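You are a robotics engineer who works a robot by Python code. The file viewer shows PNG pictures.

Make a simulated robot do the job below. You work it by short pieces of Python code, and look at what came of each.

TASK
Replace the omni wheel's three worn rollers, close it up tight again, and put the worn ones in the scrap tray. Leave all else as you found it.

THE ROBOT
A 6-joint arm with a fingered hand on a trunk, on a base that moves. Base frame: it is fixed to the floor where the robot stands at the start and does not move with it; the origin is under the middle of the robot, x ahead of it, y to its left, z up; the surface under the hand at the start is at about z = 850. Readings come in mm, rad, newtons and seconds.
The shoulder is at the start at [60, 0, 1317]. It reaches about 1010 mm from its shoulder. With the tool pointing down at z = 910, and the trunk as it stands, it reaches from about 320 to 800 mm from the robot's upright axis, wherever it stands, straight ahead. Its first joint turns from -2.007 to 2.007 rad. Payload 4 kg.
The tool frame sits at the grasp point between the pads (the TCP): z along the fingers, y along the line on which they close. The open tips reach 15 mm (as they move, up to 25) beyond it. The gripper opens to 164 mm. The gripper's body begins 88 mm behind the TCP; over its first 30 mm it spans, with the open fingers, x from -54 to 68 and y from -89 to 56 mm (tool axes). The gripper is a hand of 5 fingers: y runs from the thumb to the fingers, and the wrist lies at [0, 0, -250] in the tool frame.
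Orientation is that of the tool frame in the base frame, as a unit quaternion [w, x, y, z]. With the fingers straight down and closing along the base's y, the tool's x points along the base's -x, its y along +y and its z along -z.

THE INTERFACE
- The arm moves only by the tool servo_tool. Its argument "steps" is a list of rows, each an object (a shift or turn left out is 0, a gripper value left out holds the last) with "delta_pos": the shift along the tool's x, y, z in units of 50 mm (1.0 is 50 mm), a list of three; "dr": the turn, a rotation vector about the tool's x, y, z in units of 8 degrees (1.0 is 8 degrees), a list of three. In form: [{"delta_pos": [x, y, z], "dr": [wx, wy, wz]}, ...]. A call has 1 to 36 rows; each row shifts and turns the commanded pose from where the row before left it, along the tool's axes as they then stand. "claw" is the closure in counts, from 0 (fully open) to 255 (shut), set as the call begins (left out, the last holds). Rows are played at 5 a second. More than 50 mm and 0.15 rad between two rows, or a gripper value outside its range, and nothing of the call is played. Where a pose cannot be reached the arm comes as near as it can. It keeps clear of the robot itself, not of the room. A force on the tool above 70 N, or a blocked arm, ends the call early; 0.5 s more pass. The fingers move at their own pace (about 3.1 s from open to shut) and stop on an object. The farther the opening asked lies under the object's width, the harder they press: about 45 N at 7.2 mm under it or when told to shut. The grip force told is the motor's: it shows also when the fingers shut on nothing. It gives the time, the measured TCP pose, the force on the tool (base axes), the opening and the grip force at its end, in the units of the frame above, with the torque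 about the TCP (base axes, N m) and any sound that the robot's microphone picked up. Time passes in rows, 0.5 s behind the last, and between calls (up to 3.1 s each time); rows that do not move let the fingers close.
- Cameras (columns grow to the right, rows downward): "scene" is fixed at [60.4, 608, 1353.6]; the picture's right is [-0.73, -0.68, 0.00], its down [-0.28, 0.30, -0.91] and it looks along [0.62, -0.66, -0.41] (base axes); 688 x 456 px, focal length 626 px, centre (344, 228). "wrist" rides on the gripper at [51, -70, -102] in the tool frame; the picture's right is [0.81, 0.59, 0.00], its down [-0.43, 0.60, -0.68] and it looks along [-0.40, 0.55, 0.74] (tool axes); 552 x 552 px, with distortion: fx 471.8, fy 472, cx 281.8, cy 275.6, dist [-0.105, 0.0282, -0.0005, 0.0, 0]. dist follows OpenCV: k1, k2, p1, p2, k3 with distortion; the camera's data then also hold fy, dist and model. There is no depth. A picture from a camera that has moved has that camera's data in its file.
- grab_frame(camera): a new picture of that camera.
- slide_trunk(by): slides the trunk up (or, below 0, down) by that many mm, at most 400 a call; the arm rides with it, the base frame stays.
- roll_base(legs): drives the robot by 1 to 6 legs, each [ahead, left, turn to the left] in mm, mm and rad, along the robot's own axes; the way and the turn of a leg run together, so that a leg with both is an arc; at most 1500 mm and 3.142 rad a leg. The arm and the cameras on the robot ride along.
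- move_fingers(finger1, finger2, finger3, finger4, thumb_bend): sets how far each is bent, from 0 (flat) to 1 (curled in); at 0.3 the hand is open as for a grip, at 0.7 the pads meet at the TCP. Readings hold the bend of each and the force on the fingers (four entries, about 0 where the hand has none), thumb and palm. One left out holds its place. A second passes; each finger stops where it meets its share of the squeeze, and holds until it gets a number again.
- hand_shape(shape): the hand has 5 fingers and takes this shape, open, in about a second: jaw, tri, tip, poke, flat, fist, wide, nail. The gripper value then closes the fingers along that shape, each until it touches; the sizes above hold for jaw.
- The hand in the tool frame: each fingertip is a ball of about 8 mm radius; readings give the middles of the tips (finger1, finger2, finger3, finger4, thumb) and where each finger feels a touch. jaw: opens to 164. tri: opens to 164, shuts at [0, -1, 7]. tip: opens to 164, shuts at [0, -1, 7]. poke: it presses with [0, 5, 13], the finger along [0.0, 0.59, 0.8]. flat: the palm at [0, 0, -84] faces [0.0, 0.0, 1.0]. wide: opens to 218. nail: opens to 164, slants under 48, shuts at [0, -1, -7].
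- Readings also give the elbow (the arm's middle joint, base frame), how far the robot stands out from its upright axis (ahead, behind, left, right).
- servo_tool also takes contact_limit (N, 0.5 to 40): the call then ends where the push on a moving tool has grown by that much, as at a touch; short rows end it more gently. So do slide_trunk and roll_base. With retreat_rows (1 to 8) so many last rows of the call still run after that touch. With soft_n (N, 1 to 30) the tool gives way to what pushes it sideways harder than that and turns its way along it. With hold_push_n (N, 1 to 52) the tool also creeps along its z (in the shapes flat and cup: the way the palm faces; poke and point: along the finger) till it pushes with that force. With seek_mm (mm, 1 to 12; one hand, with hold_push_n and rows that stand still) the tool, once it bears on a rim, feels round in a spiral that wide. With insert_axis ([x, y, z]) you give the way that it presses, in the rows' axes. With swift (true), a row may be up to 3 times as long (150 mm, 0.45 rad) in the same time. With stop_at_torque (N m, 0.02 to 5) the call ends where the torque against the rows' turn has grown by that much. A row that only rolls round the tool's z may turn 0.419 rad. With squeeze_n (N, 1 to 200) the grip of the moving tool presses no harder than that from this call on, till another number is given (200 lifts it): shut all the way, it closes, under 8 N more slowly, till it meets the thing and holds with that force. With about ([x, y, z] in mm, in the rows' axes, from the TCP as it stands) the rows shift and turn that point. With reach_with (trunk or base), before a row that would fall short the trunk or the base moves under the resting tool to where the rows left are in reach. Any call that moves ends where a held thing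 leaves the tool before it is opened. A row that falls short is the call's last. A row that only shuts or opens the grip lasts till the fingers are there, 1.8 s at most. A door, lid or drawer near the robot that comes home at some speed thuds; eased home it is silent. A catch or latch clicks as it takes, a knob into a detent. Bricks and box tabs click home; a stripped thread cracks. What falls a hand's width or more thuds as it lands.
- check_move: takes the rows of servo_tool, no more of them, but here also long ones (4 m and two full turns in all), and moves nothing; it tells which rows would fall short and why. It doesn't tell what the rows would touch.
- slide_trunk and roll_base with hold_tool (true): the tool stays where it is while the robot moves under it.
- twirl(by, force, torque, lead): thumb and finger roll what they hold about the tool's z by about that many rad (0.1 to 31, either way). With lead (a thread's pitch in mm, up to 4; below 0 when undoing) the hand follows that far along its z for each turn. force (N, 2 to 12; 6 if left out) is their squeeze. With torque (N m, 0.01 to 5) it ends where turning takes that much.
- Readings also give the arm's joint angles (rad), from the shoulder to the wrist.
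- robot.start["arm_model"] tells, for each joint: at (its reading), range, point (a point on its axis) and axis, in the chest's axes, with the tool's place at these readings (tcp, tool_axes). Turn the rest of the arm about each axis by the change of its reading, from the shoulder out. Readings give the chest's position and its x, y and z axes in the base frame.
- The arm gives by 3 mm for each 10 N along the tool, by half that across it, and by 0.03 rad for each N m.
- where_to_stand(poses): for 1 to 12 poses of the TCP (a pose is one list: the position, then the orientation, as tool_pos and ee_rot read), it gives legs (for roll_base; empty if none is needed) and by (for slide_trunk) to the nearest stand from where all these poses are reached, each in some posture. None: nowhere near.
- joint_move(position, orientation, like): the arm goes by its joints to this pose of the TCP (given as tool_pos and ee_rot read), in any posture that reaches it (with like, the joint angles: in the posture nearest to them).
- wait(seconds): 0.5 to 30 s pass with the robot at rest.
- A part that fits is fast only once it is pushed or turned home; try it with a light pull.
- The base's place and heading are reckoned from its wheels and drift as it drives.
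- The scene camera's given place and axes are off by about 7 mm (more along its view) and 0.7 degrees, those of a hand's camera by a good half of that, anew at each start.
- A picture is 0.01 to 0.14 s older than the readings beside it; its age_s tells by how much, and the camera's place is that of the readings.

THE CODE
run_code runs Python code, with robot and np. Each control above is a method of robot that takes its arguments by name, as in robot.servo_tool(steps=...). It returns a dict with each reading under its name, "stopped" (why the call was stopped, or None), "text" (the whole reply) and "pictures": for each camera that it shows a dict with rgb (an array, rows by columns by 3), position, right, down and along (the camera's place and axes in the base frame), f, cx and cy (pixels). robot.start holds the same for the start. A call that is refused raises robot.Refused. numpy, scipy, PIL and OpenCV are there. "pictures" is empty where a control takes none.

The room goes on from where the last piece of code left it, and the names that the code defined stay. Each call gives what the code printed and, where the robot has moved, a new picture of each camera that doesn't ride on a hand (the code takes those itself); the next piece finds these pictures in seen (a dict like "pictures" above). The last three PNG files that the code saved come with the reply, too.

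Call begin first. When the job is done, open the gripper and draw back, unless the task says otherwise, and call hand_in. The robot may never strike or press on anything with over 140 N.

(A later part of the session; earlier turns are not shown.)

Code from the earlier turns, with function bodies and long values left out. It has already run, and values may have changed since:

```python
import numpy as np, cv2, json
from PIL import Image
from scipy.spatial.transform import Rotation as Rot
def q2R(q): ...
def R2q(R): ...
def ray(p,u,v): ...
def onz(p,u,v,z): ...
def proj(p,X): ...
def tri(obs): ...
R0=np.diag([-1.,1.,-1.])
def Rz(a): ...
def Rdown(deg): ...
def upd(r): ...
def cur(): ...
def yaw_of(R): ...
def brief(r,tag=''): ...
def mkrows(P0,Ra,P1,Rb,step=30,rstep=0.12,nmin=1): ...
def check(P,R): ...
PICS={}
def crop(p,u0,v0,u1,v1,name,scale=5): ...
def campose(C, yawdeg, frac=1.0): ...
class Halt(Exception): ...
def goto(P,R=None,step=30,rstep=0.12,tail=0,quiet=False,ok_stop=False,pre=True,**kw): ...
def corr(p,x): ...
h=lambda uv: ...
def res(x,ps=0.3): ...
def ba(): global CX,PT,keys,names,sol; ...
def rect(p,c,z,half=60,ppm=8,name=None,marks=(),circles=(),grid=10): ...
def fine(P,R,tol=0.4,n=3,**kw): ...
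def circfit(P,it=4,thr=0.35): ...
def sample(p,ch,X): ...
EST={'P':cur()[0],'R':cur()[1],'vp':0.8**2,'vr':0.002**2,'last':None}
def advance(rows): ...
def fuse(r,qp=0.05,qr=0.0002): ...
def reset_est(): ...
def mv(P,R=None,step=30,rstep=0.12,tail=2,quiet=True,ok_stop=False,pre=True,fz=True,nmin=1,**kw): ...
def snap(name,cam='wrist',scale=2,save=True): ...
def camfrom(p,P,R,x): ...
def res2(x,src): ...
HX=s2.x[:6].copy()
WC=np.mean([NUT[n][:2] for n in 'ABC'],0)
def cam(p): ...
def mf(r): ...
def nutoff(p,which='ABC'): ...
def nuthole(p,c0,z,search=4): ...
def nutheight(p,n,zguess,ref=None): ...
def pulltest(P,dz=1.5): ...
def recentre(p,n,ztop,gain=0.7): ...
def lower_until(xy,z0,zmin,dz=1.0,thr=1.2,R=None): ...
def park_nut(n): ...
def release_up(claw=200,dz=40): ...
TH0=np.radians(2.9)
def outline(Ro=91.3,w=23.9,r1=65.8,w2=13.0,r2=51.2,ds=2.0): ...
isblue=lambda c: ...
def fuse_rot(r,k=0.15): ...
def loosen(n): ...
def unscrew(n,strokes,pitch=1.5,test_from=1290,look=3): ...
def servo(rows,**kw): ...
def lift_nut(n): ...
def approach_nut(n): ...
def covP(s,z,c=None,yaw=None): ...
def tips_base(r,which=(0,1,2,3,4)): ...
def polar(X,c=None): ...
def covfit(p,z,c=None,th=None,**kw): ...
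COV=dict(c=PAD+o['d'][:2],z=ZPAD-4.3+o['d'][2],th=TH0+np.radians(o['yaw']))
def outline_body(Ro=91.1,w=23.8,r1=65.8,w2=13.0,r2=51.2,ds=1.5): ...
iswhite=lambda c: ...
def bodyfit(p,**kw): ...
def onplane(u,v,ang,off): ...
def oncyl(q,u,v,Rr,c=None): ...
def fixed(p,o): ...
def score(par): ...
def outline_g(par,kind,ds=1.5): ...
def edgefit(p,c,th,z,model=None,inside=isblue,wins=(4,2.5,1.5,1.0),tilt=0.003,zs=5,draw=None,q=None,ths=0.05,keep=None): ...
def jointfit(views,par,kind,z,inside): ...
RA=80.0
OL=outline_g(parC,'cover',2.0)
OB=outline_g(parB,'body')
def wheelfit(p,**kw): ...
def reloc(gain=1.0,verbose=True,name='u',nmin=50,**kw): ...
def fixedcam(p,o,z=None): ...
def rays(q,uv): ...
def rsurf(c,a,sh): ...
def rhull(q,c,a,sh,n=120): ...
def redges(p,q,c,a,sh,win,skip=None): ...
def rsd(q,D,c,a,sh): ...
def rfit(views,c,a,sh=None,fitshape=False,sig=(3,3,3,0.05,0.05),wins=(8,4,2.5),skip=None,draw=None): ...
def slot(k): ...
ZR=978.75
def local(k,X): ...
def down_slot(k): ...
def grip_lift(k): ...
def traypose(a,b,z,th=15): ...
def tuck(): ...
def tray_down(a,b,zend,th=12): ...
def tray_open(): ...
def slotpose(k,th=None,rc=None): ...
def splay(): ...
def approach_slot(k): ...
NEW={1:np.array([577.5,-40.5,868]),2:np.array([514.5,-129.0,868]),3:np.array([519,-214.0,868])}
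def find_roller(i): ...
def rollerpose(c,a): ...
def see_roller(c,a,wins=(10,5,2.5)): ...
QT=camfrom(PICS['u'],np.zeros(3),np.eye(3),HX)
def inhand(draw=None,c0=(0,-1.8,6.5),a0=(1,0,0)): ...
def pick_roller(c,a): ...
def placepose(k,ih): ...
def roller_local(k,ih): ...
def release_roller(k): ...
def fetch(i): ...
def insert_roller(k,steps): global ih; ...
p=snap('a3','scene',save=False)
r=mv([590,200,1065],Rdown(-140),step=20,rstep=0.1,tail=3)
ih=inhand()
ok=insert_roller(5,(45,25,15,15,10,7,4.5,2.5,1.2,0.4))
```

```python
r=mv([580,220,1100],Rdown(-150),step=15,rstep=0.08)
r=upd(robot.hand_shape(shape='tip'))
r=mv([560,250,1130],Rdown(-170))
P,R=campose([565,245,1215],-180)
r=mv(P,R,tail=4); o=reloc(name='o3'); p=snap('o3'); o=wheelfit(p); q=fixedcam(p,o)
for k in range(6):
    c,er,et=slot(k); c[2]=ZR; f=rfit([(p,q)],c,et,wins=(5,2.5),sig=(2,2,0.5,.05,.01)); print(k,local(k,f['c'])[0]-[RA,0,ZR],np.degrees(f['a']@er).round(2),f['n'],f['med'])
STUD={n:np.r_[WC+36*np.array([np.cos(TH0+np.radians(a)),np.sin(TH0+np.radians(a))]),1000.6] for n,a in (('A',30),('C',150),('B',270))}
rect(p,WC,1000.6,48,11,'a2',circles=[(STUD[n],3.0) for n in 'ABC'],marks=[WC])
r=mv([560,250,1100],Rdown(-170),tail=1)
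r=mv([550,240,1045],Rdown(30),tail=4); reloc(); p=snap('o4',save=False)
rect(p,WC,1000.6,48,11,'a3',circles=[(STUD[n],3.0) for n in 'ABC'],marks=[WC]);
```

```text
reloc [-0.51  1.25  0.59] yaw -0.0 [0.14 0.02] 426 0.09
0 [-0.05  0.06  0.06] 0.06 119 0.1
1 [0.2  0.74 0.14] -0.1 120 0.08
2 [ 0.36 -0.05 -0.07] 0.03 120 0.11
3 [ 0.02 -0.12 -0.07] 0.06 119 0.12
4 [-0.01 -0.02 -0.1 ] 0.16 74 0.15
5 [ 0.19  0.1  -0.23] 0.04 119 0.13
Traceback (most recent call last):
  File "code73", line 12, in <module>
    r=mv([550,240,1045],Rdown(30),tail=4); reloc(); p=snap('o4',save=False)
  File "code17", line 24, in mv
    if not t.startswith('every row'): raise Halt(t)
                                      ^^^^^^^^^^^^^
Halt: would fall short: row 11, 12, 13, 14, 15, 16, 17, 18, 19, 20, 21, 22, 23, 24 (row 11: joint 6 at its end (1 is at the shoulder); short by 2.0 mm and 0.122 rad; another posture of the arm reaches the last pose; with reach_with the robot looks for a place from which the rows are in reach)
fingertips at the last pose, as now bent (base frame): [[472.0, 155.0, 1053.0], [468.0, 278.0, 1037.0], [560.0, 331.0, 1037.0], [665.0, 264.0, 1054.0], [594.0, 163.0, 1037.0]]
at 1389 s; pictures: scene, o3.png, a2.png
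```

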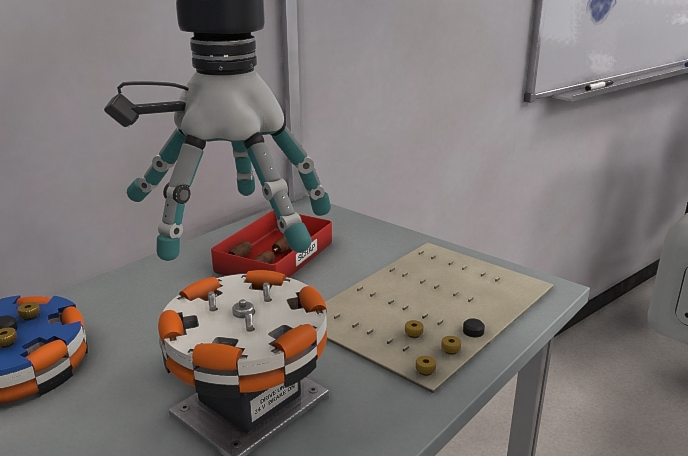

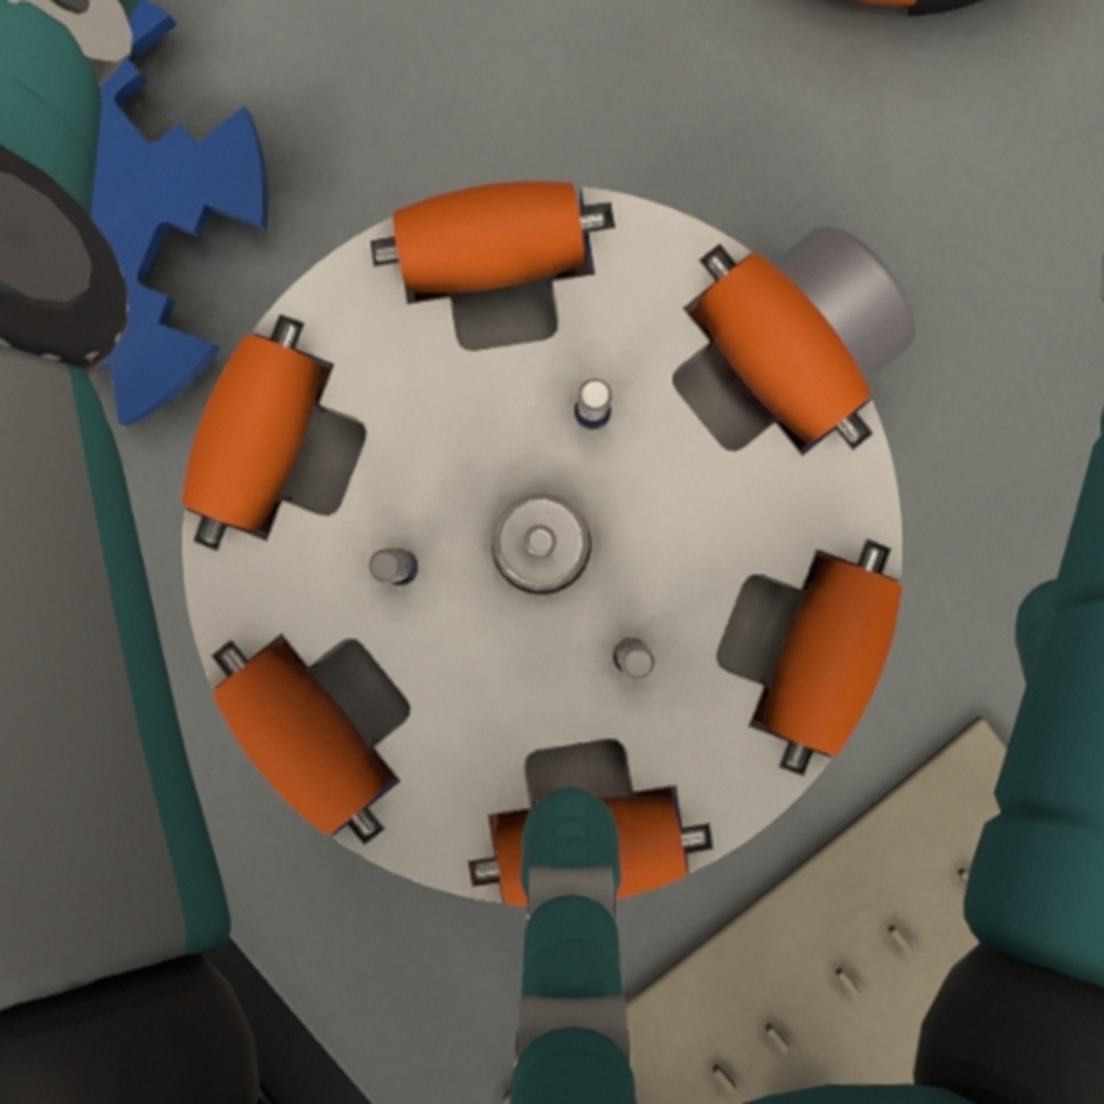

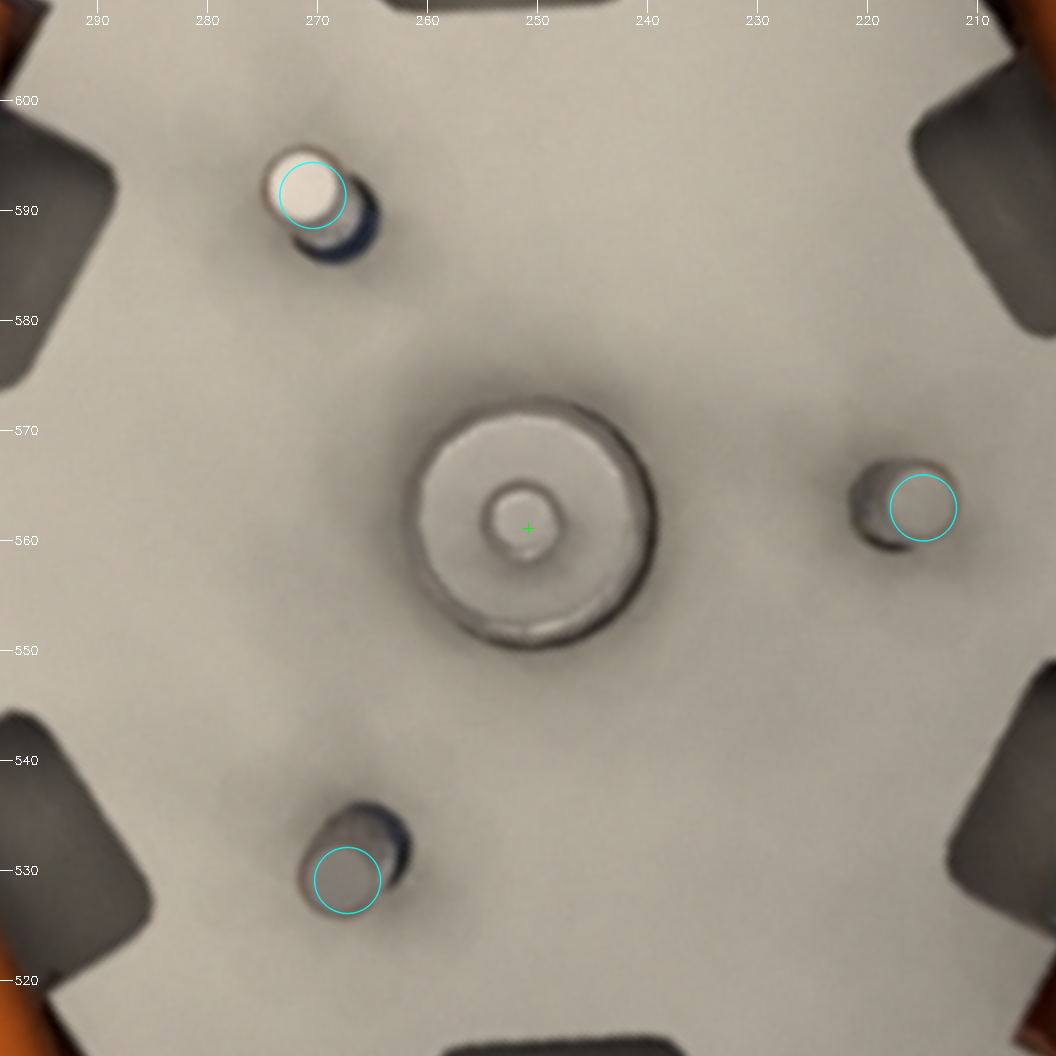

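```python
r=mv([555,245,1080],Rdown(-70),tail=0)
r=mv([550,240,1045],Rdown(30),tail=4); fuse_rot(r); reloc(); p=snap('o4',save=False)
rect(p,WC,1000.6,48,11,'a3',circles=[(STUD[n],3.0) for n in 'ABC'],marks=[WC])
def see_cover(wins=(4,2.5,1.5,1.0)):
    p=snap('u',save=False); o=edgefit(p,COV['c'],COV['th'],COV['z'],model=OL,wins=wins,tilt=0.004)
    print('  cover',o)
    if o is None or o['n']<90 or o['med']>0.6: snap('a1'); raise Halt('cover not found')
    COV['c']=COV['c']+o['d'][:2]; COV['z']+=o['d'][2]; COV['th']+=np.radians(o['yaw'])
def covgrip(s,dz):
    yaw=np.degrees(COV['th'])+30; return covP(s,COV['z']+3.9+dz,COV['c'],yaw),Rdown(yaw)
P,R=covgrip(23.7,0)
r=mv(np.r_[P[:2],1050],R,claw=14,step=25); r=mv(np.r_[P[:2],950],step=20,tail=3); fuse_rot(r); see_cover((7,4,2.5,1.5,1))
for dz in (40,18):
    P,R=covgrip(23.7,dz); r=mv(P,R,step=8,tail=3,fz=False); fuse_rot(r); see_cover()
print(COV); snap('a1');
```

```text
reloc [ 0.8  -0.73 -2.07] yaw -0.01 [ 0.01 -0.18] 341 0.1
  cover {'d': array([-2.76,  1.2 ,  0.76]), 'yaw': 0.02, 'tilt': array([-0.07, -0.09]), 'n': 258, 'med': 0.12}
  cover {'d': array([ 0.68, -0.72,  0.52]), 'yaw': 0.03, 'tilt': array([-0.05, -0.1 ]), 'n': 240, 'med': 0.13}
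  cover {'d': array([0.68, 0.61, 0.22]), 'yaw': 0.01, 'tilt': array([-0.05, -0.12]), 'n': 221, 'med': 0.13}
{'c': array([476.49, 472.04]), 'z': np.float64(872.82199358212), 'th': np.float64(0.05188722973284481)}
at 1404 s; pictures: scene, a3.png, a1.png
```

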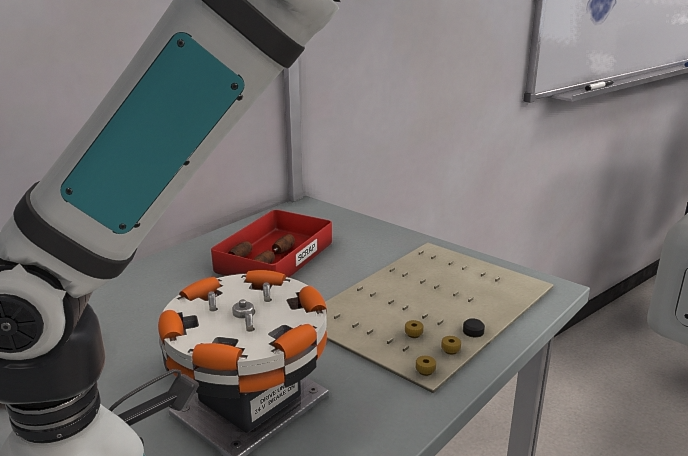

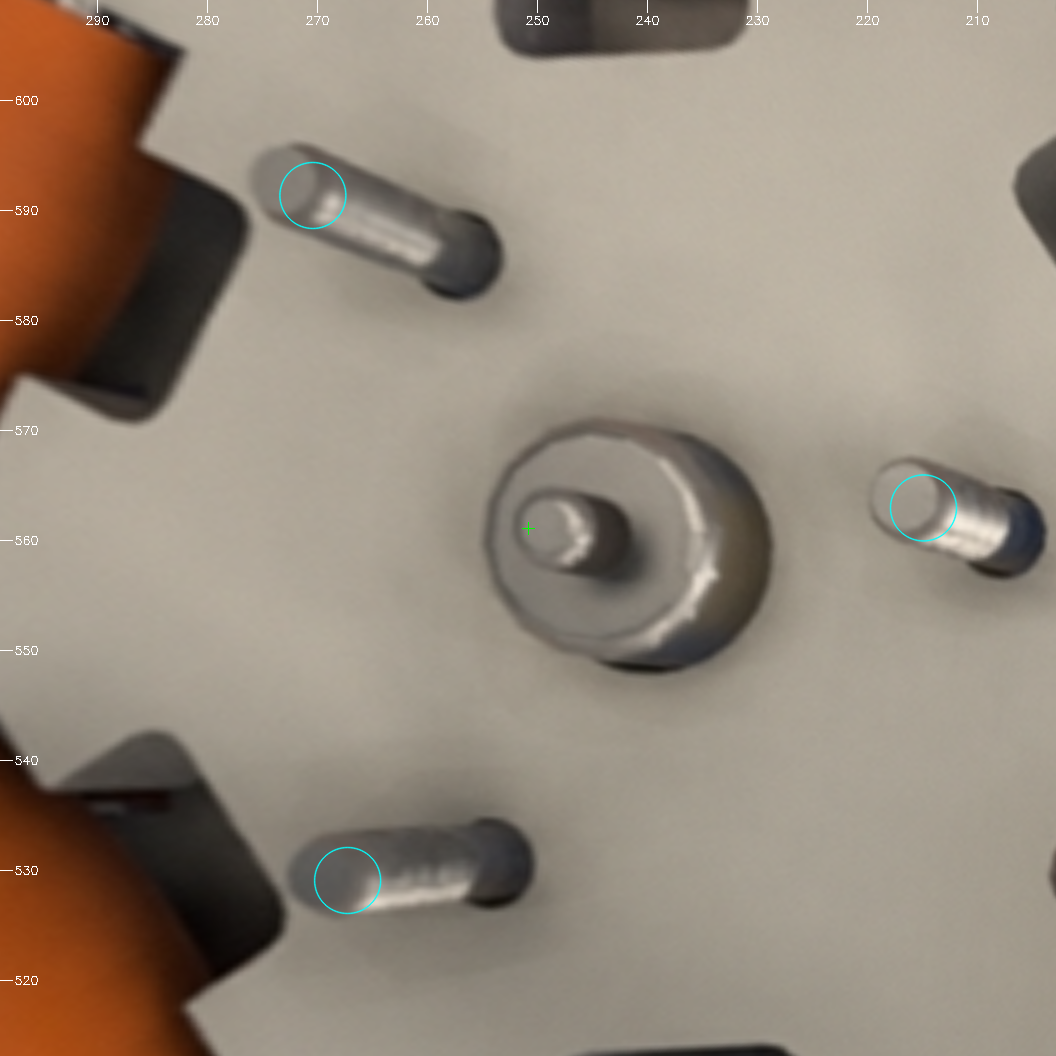

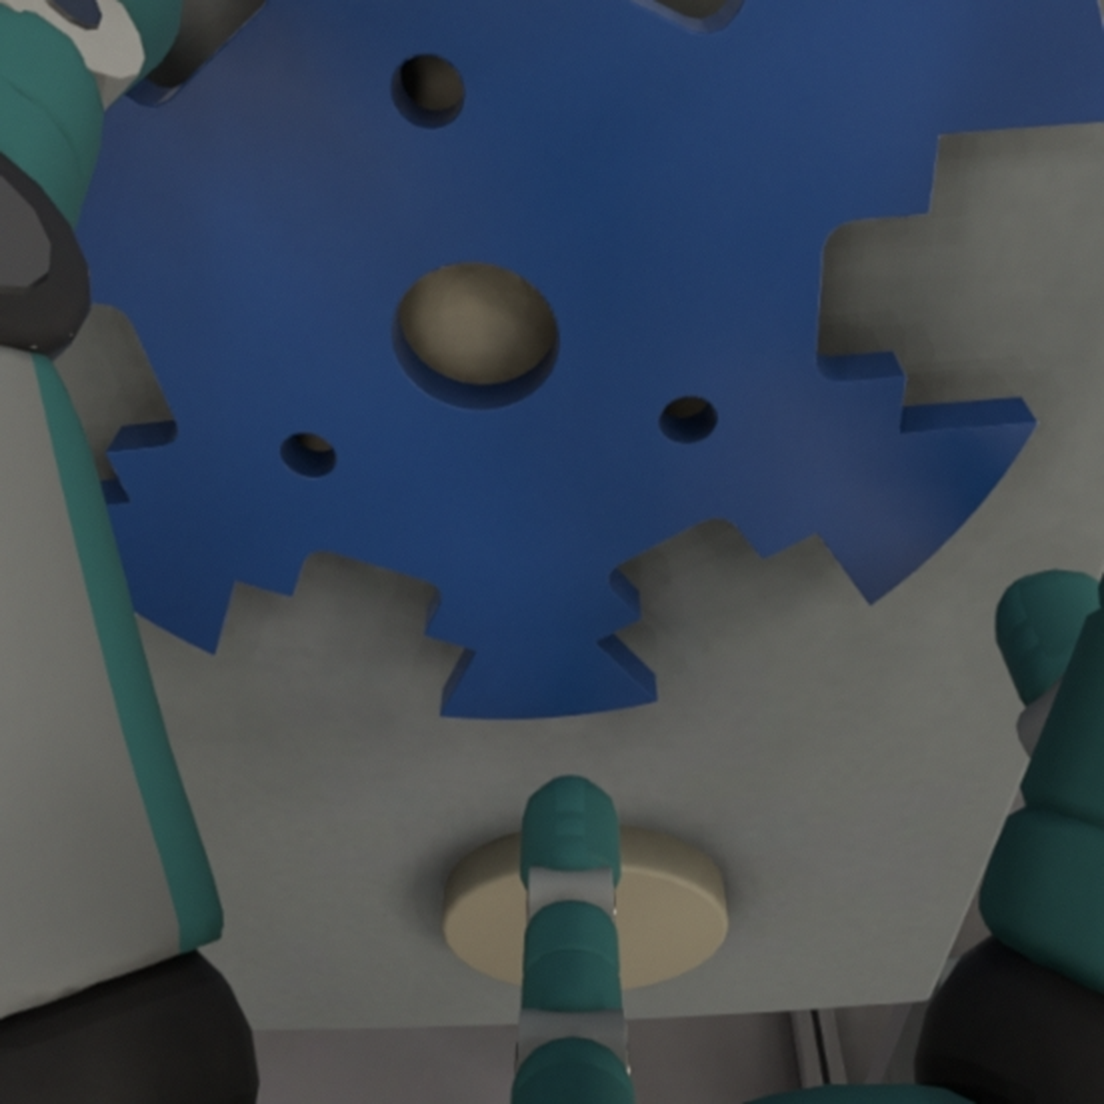

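```python
p=PICS['a1']; o=edgefit(p,COV['c'],COV['th'],COV['z'],model=OL,tilt=0.004); q=cam(p); c=COV['c']+o['d'][:2]; zt=COV['z']+o['d'][2]
for top,bot in [((1035,421),(1021,397)),((902,431),(905,403)),((657,701),(653,676)),((442,715),(447,692))]:
    Xt=onz(q,top[0]/2-.25,top[1]/2-.25,zt); d=ray(q,bot[0]/2-.25,bot[1]/2-.25); t=((Xt-q['position'])[:2]@d[:2])/(d[:2]@d[:2]); Xb=q['position']+t*d; print(Xt-Xb)
crop(p,400,160,540,240,'a2',7);
# stud top height over the body from two views
for k in ('o3','o4'): print(k,cam(PICS[k])['position'])
def rp(u,v): return np.array([WC[0]+48-(v+.5)/11,WC[1]+48-(u+.5)/11,1000.6])
for n,a,b in (('A',(303,188),(283,186)),('B',(920,503),(906,497)),('C',(341,877),(323,877))):
    X,e=tri([(cam(PICS['o3']),*proj(cam(PICS['o3']),rp(*a))[0]),(cam(PICS['o4']),*proj(cam(PICS['o4']),rp(*b))[0])]); print(n,X,X-STUD[n],e)
```

```text
[0.14 0.11 6.88]
[2.   1.15 6.31]
[-0.39 -0.02  6.89]
[ 0.49 -0.11  6.39]
o3 [ 565.43  245.4  1218.66]
o4 [ 540.73  151.24 1150.46]
A [ 591.49  271.   1003.07] [0.15 0.62 2.47] [[-0.4, 0.1], [-0.5, -0.0]]
B [ 563.44  215.44 1002.9 ] [0.51 0.57 2.3 ] [[0.2, -0.1], [0.3, 0.0]]
C [ 529.61  267.56 1002.92] [0.55 0.33 2.32] [[-0.2, 0.1], [-0.3, -0.0]]
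at 1404 s; pictures: a2.png
```

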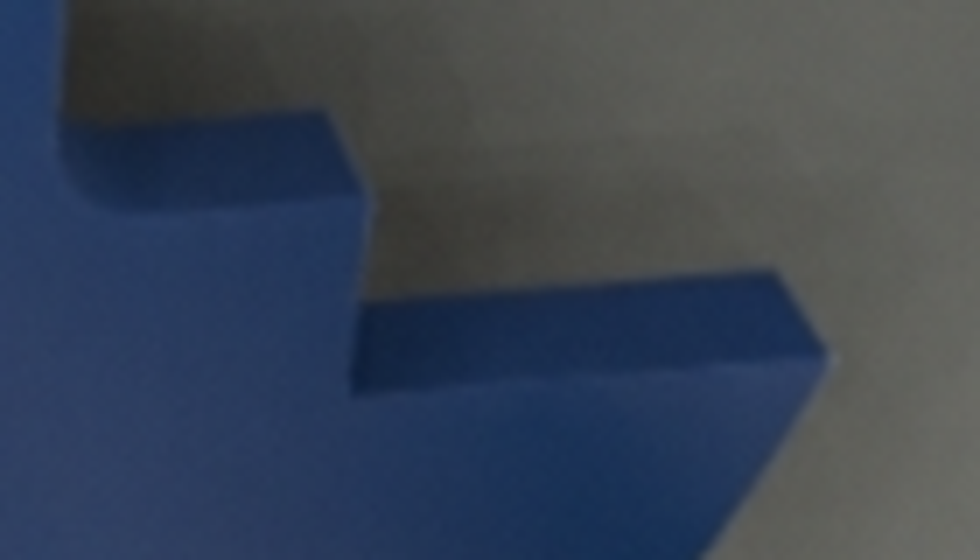

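```python
ZB=980.7; ZR=977.75; EST['P'][2]-=1; COV['z']-=1
for n in 'ABC': STUD[n][2]=1002.0
SOFF=np.array([0.4,0.5])
for dz in (9,3):
    P,R=covgrip(23.5,dz-0.3); r=mv(P,R,step=3,tail=3,fz=False); print(mf(r),r['finger forces']); see_cover()
P,R=covgrip(23.0,-0.3); r=mv(P,R,step=3,tail=3,fz=False); print(mf(r),r['finger forces']); see_cover()
P,R=covgrip(21.9,-0.3); r=mv(P,R,tail=9,fz=False,claw=48,squeeze_n=15); brief(r); print(r['finger forces'])
r=mv(P+[0,0,8],R,step=2,tail=3,fz=False); print(mf(r),r['finger forces'])
r=mv(P+[0,0,40],R,step=8,tail=3,fz=False); print(mf(r),r['finger forces'])
def cover_inhand(draw=None):
    # the cover's pose in a frame that is the tool frame turned upright (yaw 0 hand at the origin)
    p=snap('u',save=False); q=camfrom(p,np.zeros(3),R0,HX)
    o=edgefit(p,[0,-21.9],np.radians(-30),-3.6,model=OL,q=q,tilt=0.03,draw=draw)
    c=R0.T@(np.array([0,-21.9,-3.6])+o['d']); Rc=R0.T@Rot.from_rotvec(np.radians(np.r_[o['tilt'],0])).as_matrix()@Rz(np.radians(-30+o['yaw']))
    return c,Rc,o
CH=cover_inhand('a1'); print(CH[0],CH[2])
```

```text
[ 0.05  0.34 -0.3 ] [0.0, 0.0, 0.0, 0.1, 0.0, 0.0]
  cover {'d': array([-0.96, -0.84, -0.29]), 'yaw': 0.06, 'tilt': array([-0.04, -0.15]), 'n': 208, 'med': 0.13}
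[-0.04  0.   -0.32] [0.1, 0.1, 0.0, 0.0, 0.0, 0.0]
  cover {'d': array([-0.96,  0.6 , -0.34]), 'yaw': 0.06, 'tilt': array([-0.01, -0.15]), 'n': 211, 'med': 0.16}
[-0.13  0.29  0.1 ] [0.0, 0.0, 0.0, 0.0, 0.0, 0.0]
  cover {'d': array([ 0.16, -0.54, -0.13]), 'yaw': 0.04, 'tilt': array([ 0.01, -0.17]), 'n': 203, 'med': 0.18}
 t 1410.4 pos [463.7, 490.4, 874.9] yaw 32.9 F [-1.1, 0.2, 0.9] M [-0.04, -0.03, -0.03] w 144.3 g 15.0 stop None
    ['mean force: [-0.21, -0.06, 0.52]', 'touch: [[89.7, -30.4, 2.6], [43.3, 58.5, 6.9], [-44.6, 58.6, 7.0], [-92.0, -31.1, 3.2], [-0.8, -74.0, 6.4]]', "joints allow a turn about the tool's z of: [4.189, -1.745]"]
[1.4, 7.8, 8.7, 1.6, 13.5, 0.0]
[ 0.23  0.27 -1.3 ] [1.2, 7.6, 8.4, 3.4, 13.1, 0.1]
[-0.44 -0.05 -1.28] [2.7, 7.2, 9.3, 2.7, 12.8, 0.0]
[ -1.22 -23.19   3.48] {'d': array([ 1.22, -1.29,  0.12]), 'yaw': 0.5, 'tilt': array([0.16, 0.12]), 'n': 170, 'med': 0.16}
at 1414 s; pictures: scene, a1.png
```

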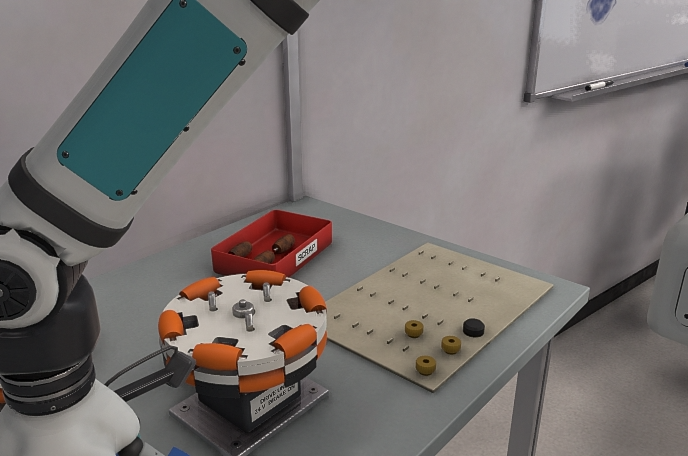

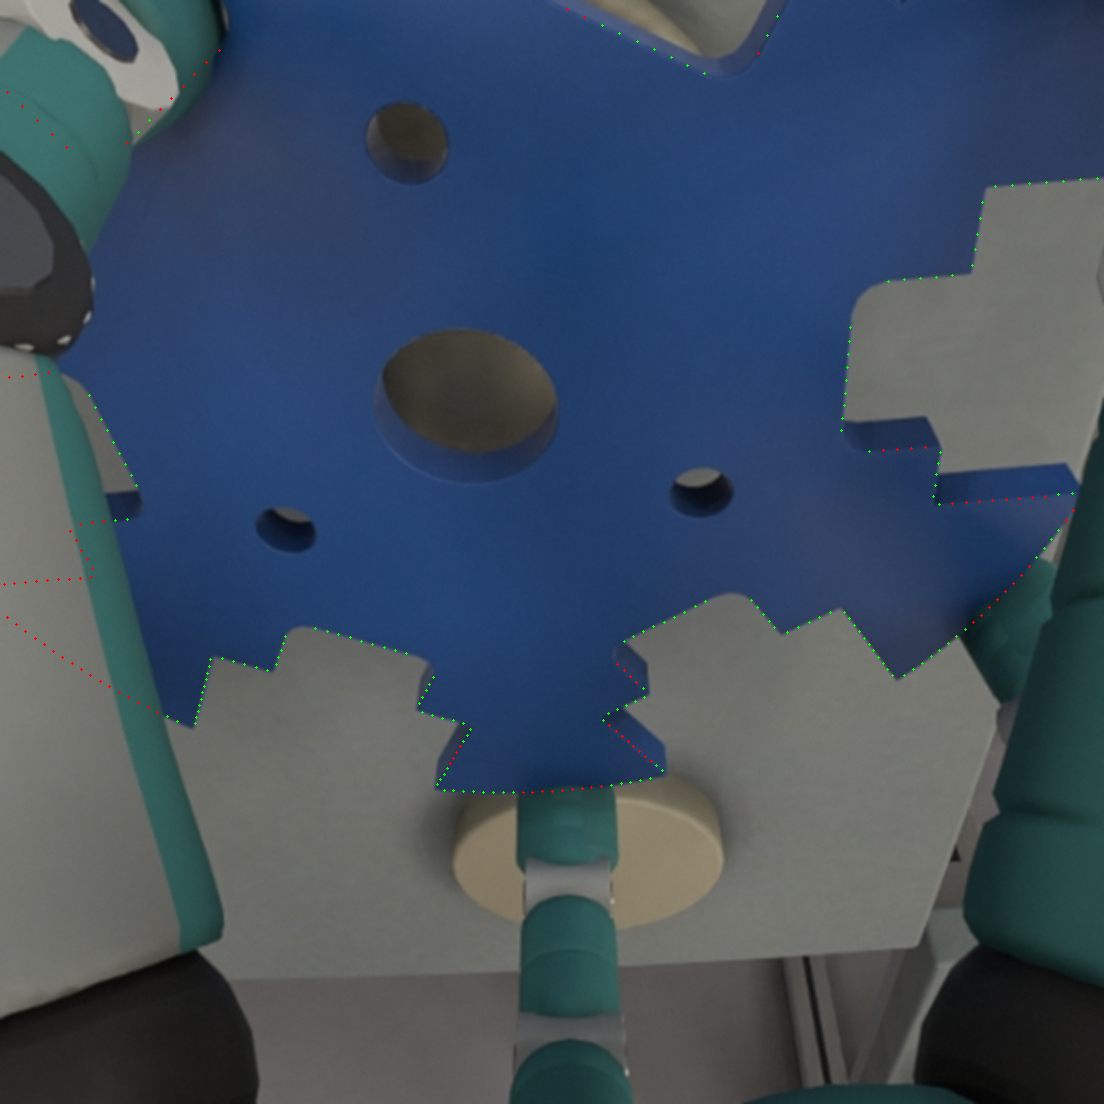

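```python
import inspect
print(EST)
print(CH[0], CH[1])
p=snap('w_now')
```

```text
{'P': array([462.77, 489.61, 914.57]), 'R': array([[-0.84, -0.55, -0.  ],
       [-0.55,  0.84,  0.  ],
       [-0.  , -0.  , -1.  ]]), 'vp': 0.0388138734384523, 'vr': 3.805046340722099e-07, 'last': array([466.6, 490.1, 949.7])}
[ -1.22 -23.19   3.48] [[-0.87 -0.49 -0.  ]
 [-0.49  0.87 -0.  ]
 [ 0.   -0.   -1.  ]]
at 1414 s; pictures: w_now.png
```

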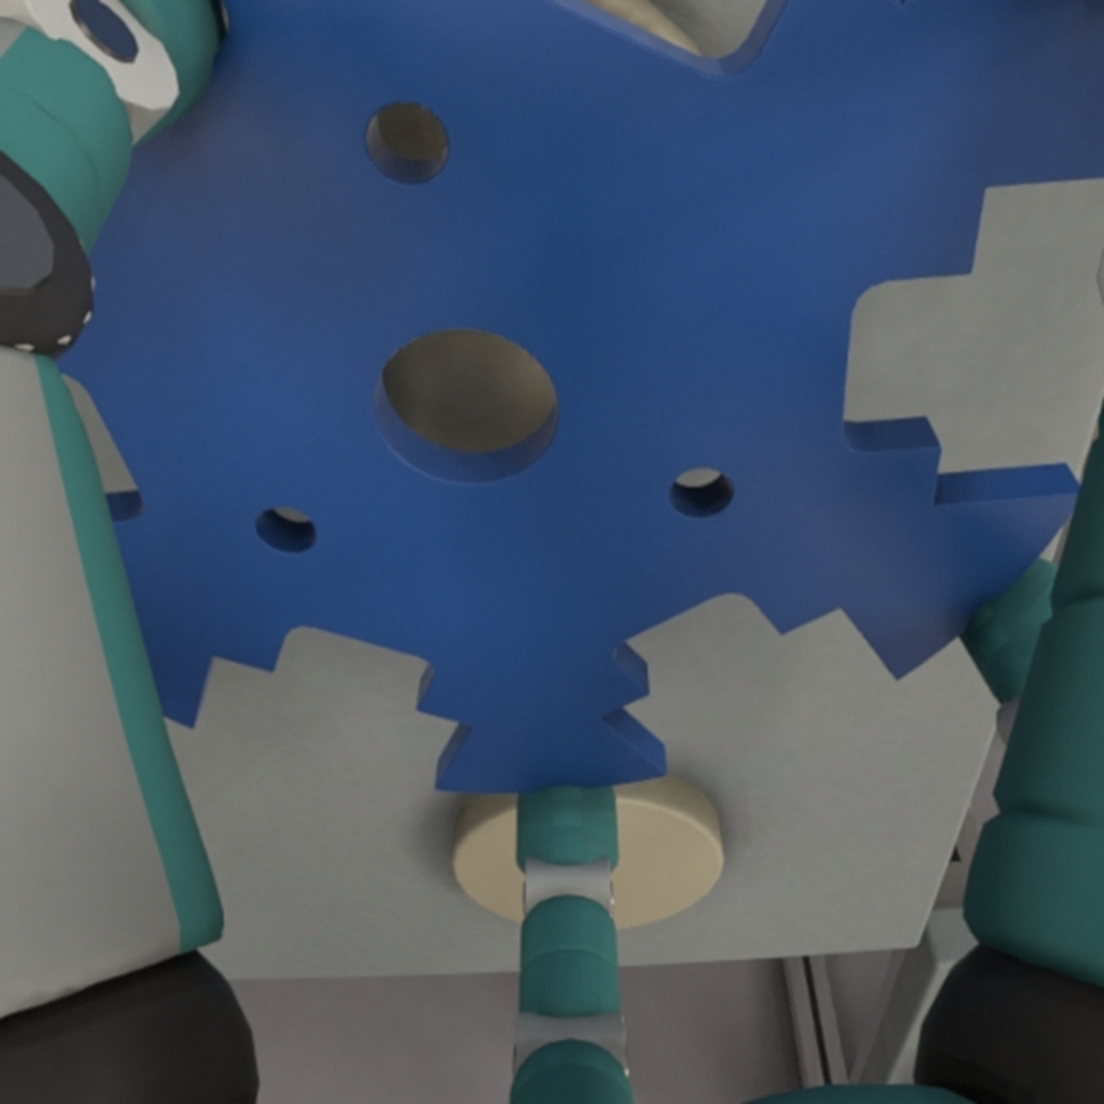

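```python
def cover_target(CH,ztop,c=None):
    c=WC+SOFF if c is None else c
    Rt=Rz(np.radians(TH0))@CH[1].T
    return np.r_[c,ztop]-Rt@CH[0],Rt
Pt,Rt=cover_target(CH,1060)
print(Pt,yaw_of(Rt),Rt)
r=mv(np.r_[EST['P'][:2],1065],step=12); brief(r)
r=mv(Pt,Rt,step=12,tail=3); brief(r); print(mf(r))
CH=cover_inhand(); print(CH)
p=snap('w1')
```

```text
[ 549.    270.91 1063.41] 29.550444784180907 [[-0.87 -0.49  0.  ]
 [-0.49  0.87 -0.  ]
 [-0.   -0.   -1.  ]]
 t 1416.9 pos [464.2, 490.5, 1067.6] yaw 32.9 F [-0.4, -0.8, -2.0] M [0.02, 0.02, -0.01] w 144.8 g 15.2 stop None
    ['mean force: [0.13, 0.16, -1.22]', 'touch: [[89.8, -29.7, 2.6], [43.3, 57.5, 7.5], [-43.6, 56.8, 7.2], [-92.1, -31.6, 3.4], [-0.8, -75.3, 5.1]]', "joints allow a turn about the tool's z of: [4.189, -1.745]"]
 t 1422.0 pos [547.8, 271.9, 1064.2] yaw 29.3 F [0.2, -0.6, -1.4] M [0.04, 0.0, -0.01] w 145.1 g 15.2 stop None
    ['mean force: [0.07, -0.53, -1.68]', 'touch: [[90.3, -31.2, 2.6], [44.3, 55.2, 7.5], [-45.3, 58.3, 7.0], [-91.4, -30.3, 4.0], [-0.5, -74.8, 7.4]]', "joints allow a turn about the tool's z of: [4.538, -1.396]"]
[ 0.07 -0.53 -1.68]
(array([ -1.3 , -23.65,   3.56]), array([[-0.87, -0.49, -0.  ],
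       [-0.49,  0.87,  0.  ],
       [ 0.  ,  0.  , -1.  ]]), {'d': array([ 1.3 , -1.75,  0.04]), 'yaw': 0.84, 'tilt': array([-0.03,  0.05]), 'n': 169, 'med': 0.18})
at 1422 s; pictures: scene, w1.png
```

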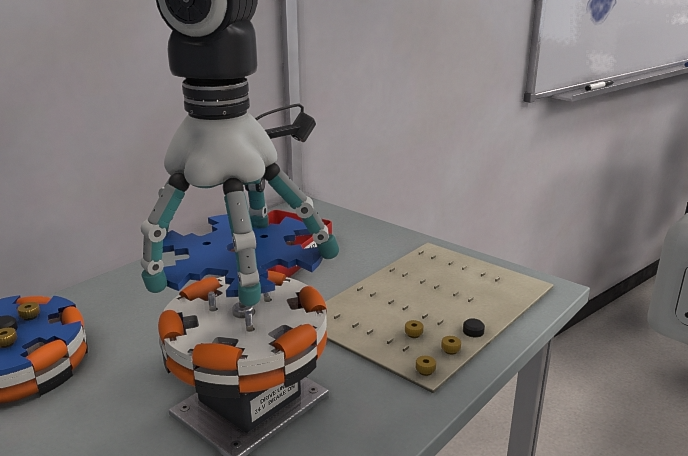

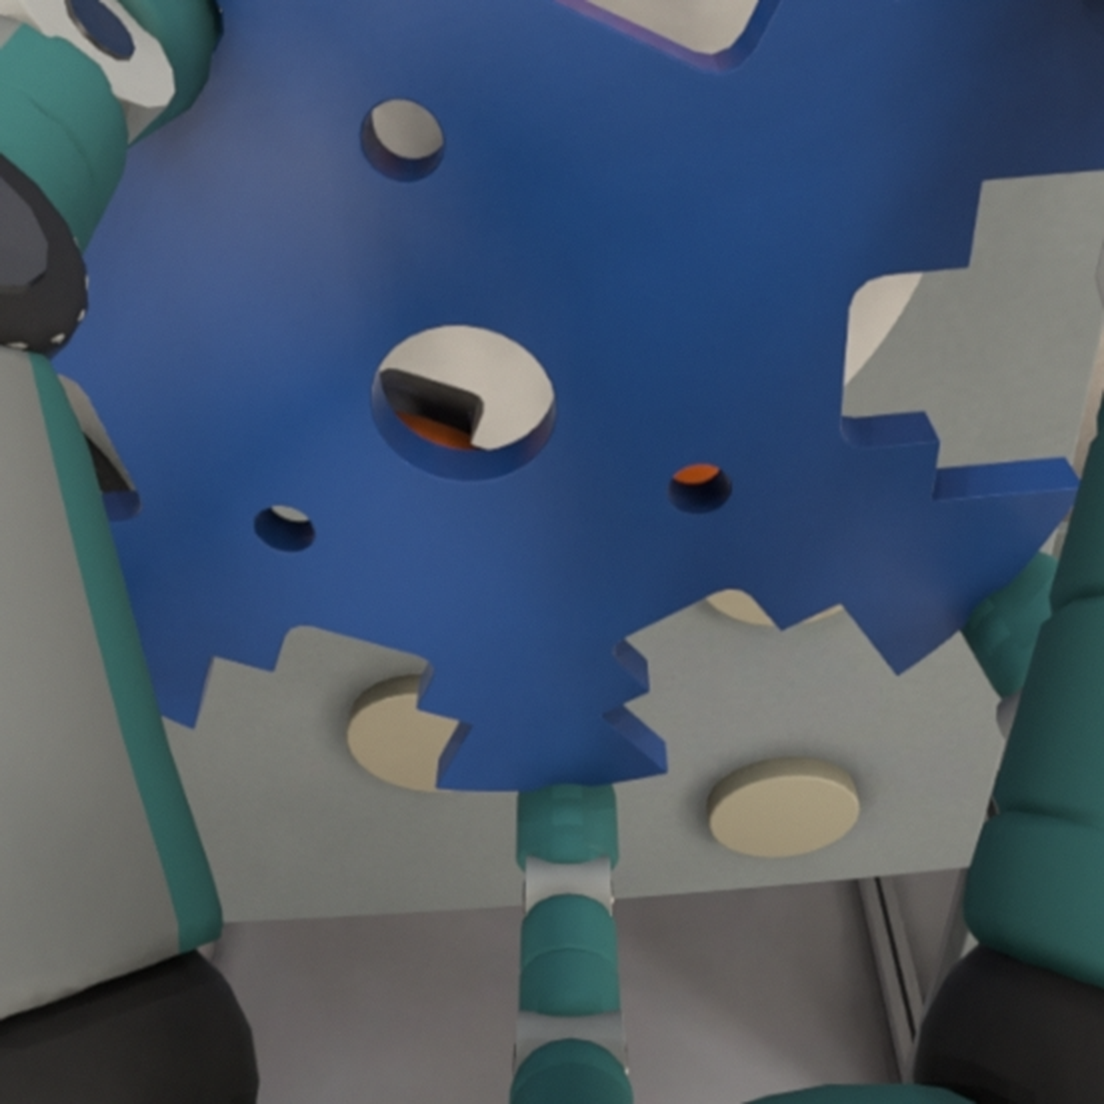

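```python
print(TH0)
def cover_target(CH,ztop,c=None,dyaw=0):
    c=WC+SOFF if c is None else c
    Rt=Rz(TH0+np.radians(dyaw))@CH[1].T
    return np.r_[c,ztop]-Rt@CH[0],Rt
Pt,Rt=cover_target(CH,1024)
print(Pt,yaw_of(Rt))
r=mv(Pt,Rt,step=6,tail=4); brief(r); print(mf(r))
CH=cover_inhand(); print(CH)
p=snap('w1')
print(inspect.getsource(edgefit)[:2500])
```

```text
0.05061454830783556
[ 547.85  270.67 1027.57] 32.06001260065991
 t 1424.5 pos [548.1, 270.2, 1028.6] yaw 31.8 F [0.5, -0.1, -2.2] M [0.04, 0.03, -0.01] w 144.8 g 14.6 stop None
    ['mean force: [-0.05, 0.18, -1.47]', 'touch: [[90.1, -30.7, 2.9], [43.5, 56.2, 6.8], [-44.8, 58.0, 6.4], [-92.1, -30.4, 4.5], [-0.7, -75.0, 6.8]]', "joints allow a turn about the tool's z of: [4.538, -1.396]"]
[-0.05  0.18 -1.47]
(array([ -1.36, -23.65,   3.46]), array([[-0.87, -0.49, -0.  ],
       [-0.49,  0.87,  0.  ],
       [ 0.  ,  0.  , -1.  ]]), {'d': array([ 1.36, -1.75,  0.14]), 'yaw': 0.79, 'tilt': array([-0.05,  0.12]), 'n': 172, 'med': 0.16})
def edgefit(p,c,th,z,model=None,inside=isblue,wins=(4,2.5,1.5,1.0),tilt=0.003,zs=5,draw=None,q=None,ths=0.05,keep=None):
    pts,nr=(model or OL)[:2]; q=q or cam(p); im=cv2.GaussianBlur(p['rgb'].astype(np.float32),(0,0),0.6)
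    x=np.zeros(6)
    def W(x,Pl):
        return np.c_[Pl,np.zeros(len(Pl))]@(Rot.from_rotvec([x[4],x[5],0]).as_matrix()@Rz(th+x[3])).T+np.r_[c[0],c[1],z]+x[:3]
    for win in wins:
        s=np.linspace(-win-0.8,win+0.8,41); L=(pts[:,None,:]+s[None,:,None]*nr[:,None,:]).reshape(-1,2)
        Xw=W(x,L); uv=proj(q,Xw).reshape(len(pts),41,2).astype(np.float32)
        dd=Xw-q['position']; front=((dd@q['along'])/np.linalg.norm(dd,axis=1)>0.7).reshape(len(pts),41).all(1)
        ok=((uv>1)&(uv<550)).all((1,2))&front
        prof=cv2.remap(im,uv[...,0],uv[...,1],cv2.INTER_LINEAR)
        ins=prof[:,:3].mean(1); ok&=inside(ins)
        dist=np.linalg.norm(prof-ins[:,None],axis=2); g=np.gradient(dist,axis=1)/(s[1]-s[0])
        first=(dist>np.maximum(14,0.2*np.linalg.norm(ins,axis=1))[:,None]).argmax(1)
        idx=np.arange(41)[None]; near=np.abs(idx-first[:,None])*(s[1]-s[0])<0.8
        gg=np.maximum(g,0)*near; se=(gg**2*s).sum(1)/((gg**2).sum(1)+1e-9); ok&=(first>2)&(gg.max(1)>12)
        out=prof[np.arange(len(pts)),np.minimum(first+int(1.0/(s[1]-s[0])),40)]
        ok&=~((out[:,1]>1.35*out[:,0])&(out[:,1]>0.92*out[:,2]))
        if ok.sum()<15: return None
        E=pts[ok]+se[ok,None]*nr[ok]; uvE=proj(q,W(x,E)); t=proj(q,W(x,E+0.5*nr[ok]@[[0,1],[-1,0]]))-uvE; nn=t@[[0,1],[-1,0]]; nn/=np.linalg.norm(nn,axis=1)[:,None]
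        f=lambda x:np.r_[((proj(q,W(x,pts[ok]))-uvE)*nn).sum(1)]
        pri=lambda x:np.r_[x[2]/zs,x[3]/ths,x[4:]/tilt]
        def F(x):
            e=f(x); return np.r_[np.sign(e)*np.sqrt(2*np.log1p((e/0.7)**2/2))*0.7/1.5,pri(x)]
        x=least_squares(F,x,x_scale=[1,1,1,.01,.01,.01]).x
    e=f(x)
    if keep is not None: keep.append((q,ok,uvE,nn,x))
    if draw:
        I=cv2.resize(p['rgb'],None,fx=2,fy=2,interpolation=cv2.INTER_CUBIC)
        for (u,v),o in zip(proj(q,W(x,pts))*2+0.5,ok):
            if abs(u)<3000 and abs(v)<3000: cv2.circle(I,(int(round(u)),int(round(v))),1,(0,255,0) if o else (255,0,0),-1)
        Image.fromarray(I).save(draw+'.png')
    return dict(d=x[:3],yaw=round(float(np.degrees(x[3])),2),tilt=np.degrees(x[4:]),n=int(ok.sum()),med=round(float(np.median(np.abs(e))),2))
at 1424 s; pictures: scene, w1.png
```

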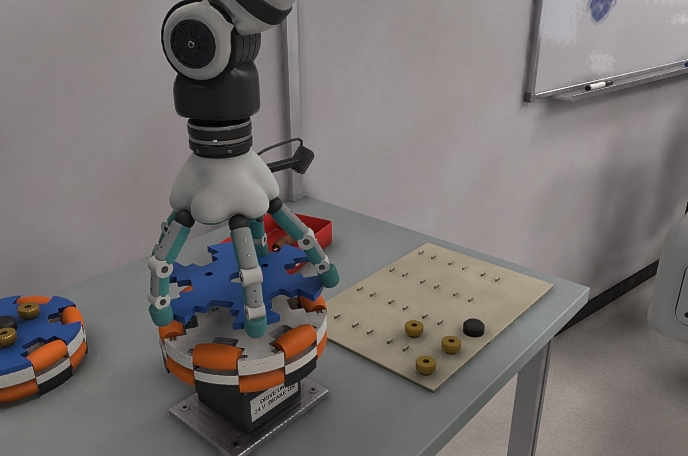

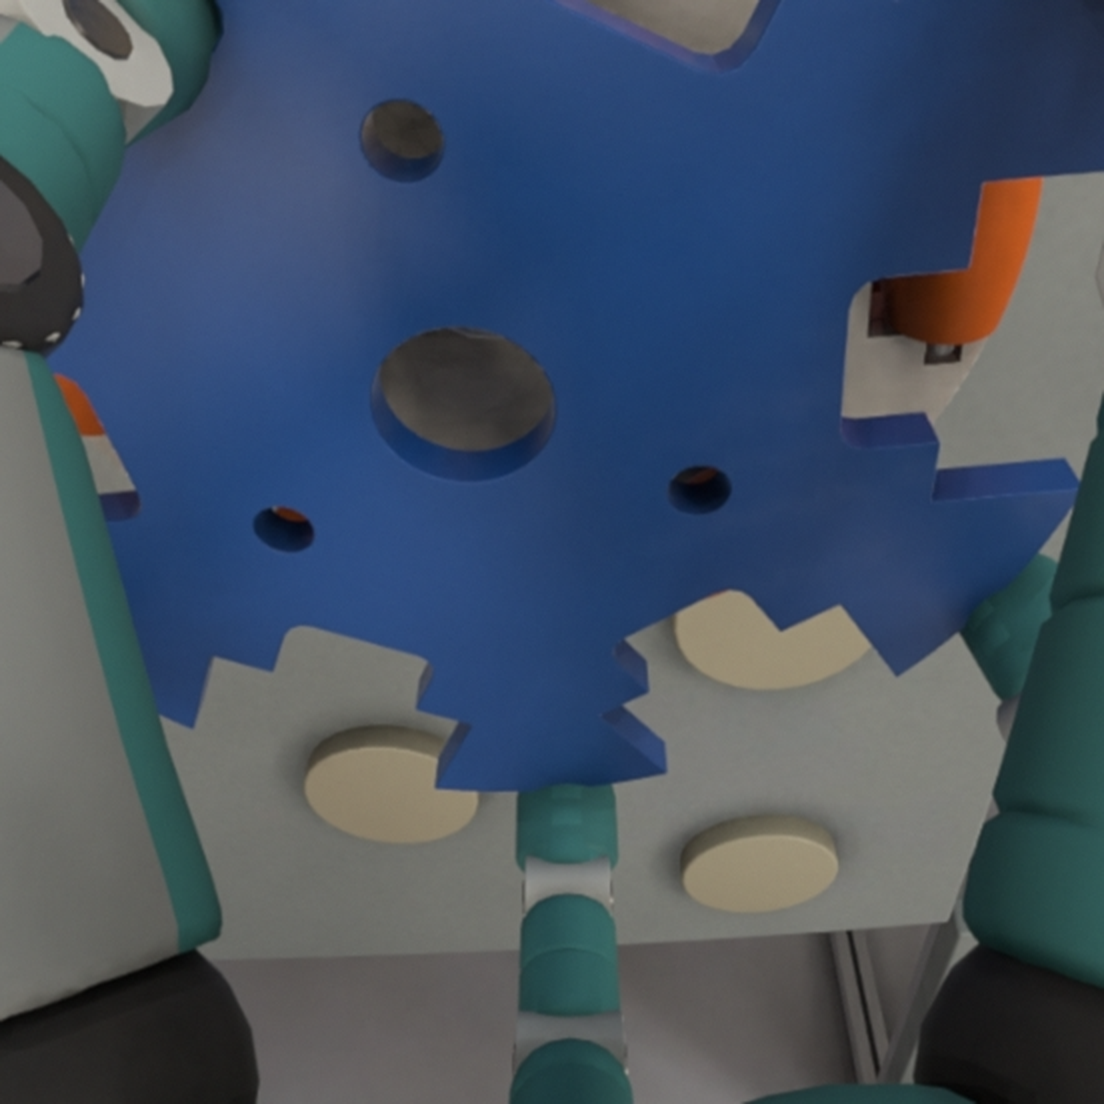

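```python
def overlay(p,name,sc=2,box=None):
    q=cam(p); I=cv2.resize(p['rgb'],None,fx=sc,fy=sc,interpolation=cv2.INTER_CUBIC)
    I=np.clip(255*(I/255.)**0.7,0,255).astype(np.uint8)
    def dots(X,col):
        dd=X-q['position']; fr=(dd@q['along'])/np.linalg.norm(dd,axis=1)>0.7
        for u,v in (proj(q,X[fr])+0.5)*sc-0.5:
            if abs(u)<9000 and abs(v)<9000: cv2.circle(I,(int(round(u)),int(round(v))),1,col,-1)
    dots(np.c_[OB[0],np.zeros(len(OB[0]))]@Rz(TH0).T+np.r_[WC,ZB],(0,255,0))
    th=np.linspace(0,2*np.pi,24,endpoint=False); U=np.c_[np.cos(th),np.sin(th),0*th]
    for n in STUD: dots(STUD[n]+np.r_[SOFF,0]+3*U,(255,255,0))
    if box is not None: I=I[box[1]*sc:box[3]*sc,box[0]*sc:box[2]*sc]
    Image.fromarray(I).save(name+'.png')
for z in (1019,1015,1013):
    Pt,Rt=cover_target(CH,z); r=mv(Pt,Rt,step=3,tail=4); print(z,r['tool_pos'],mf(r))
p=snap('w1',save=False); overlay(p,'ov')
print(wheelfit(p))
```

```text
1019 [548.2, 270.4, 1024.6] [ 0.02  0.11 -1.64]
1015 [549.5, 270.9, 1019.2] [-0.16 -0.02 -1.6 ]
1013 [548.6, 269.9, 1017.9] [ 0.27  0.11 -1.51]
{'d': array([-0.4 , -1.44, -0.68]), 'yaw': -0.39, 'tilt': array([0., 0.]), 'n': 17, 'med': 0.2}
at 1429 s; pictures: scene, ov.png
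```

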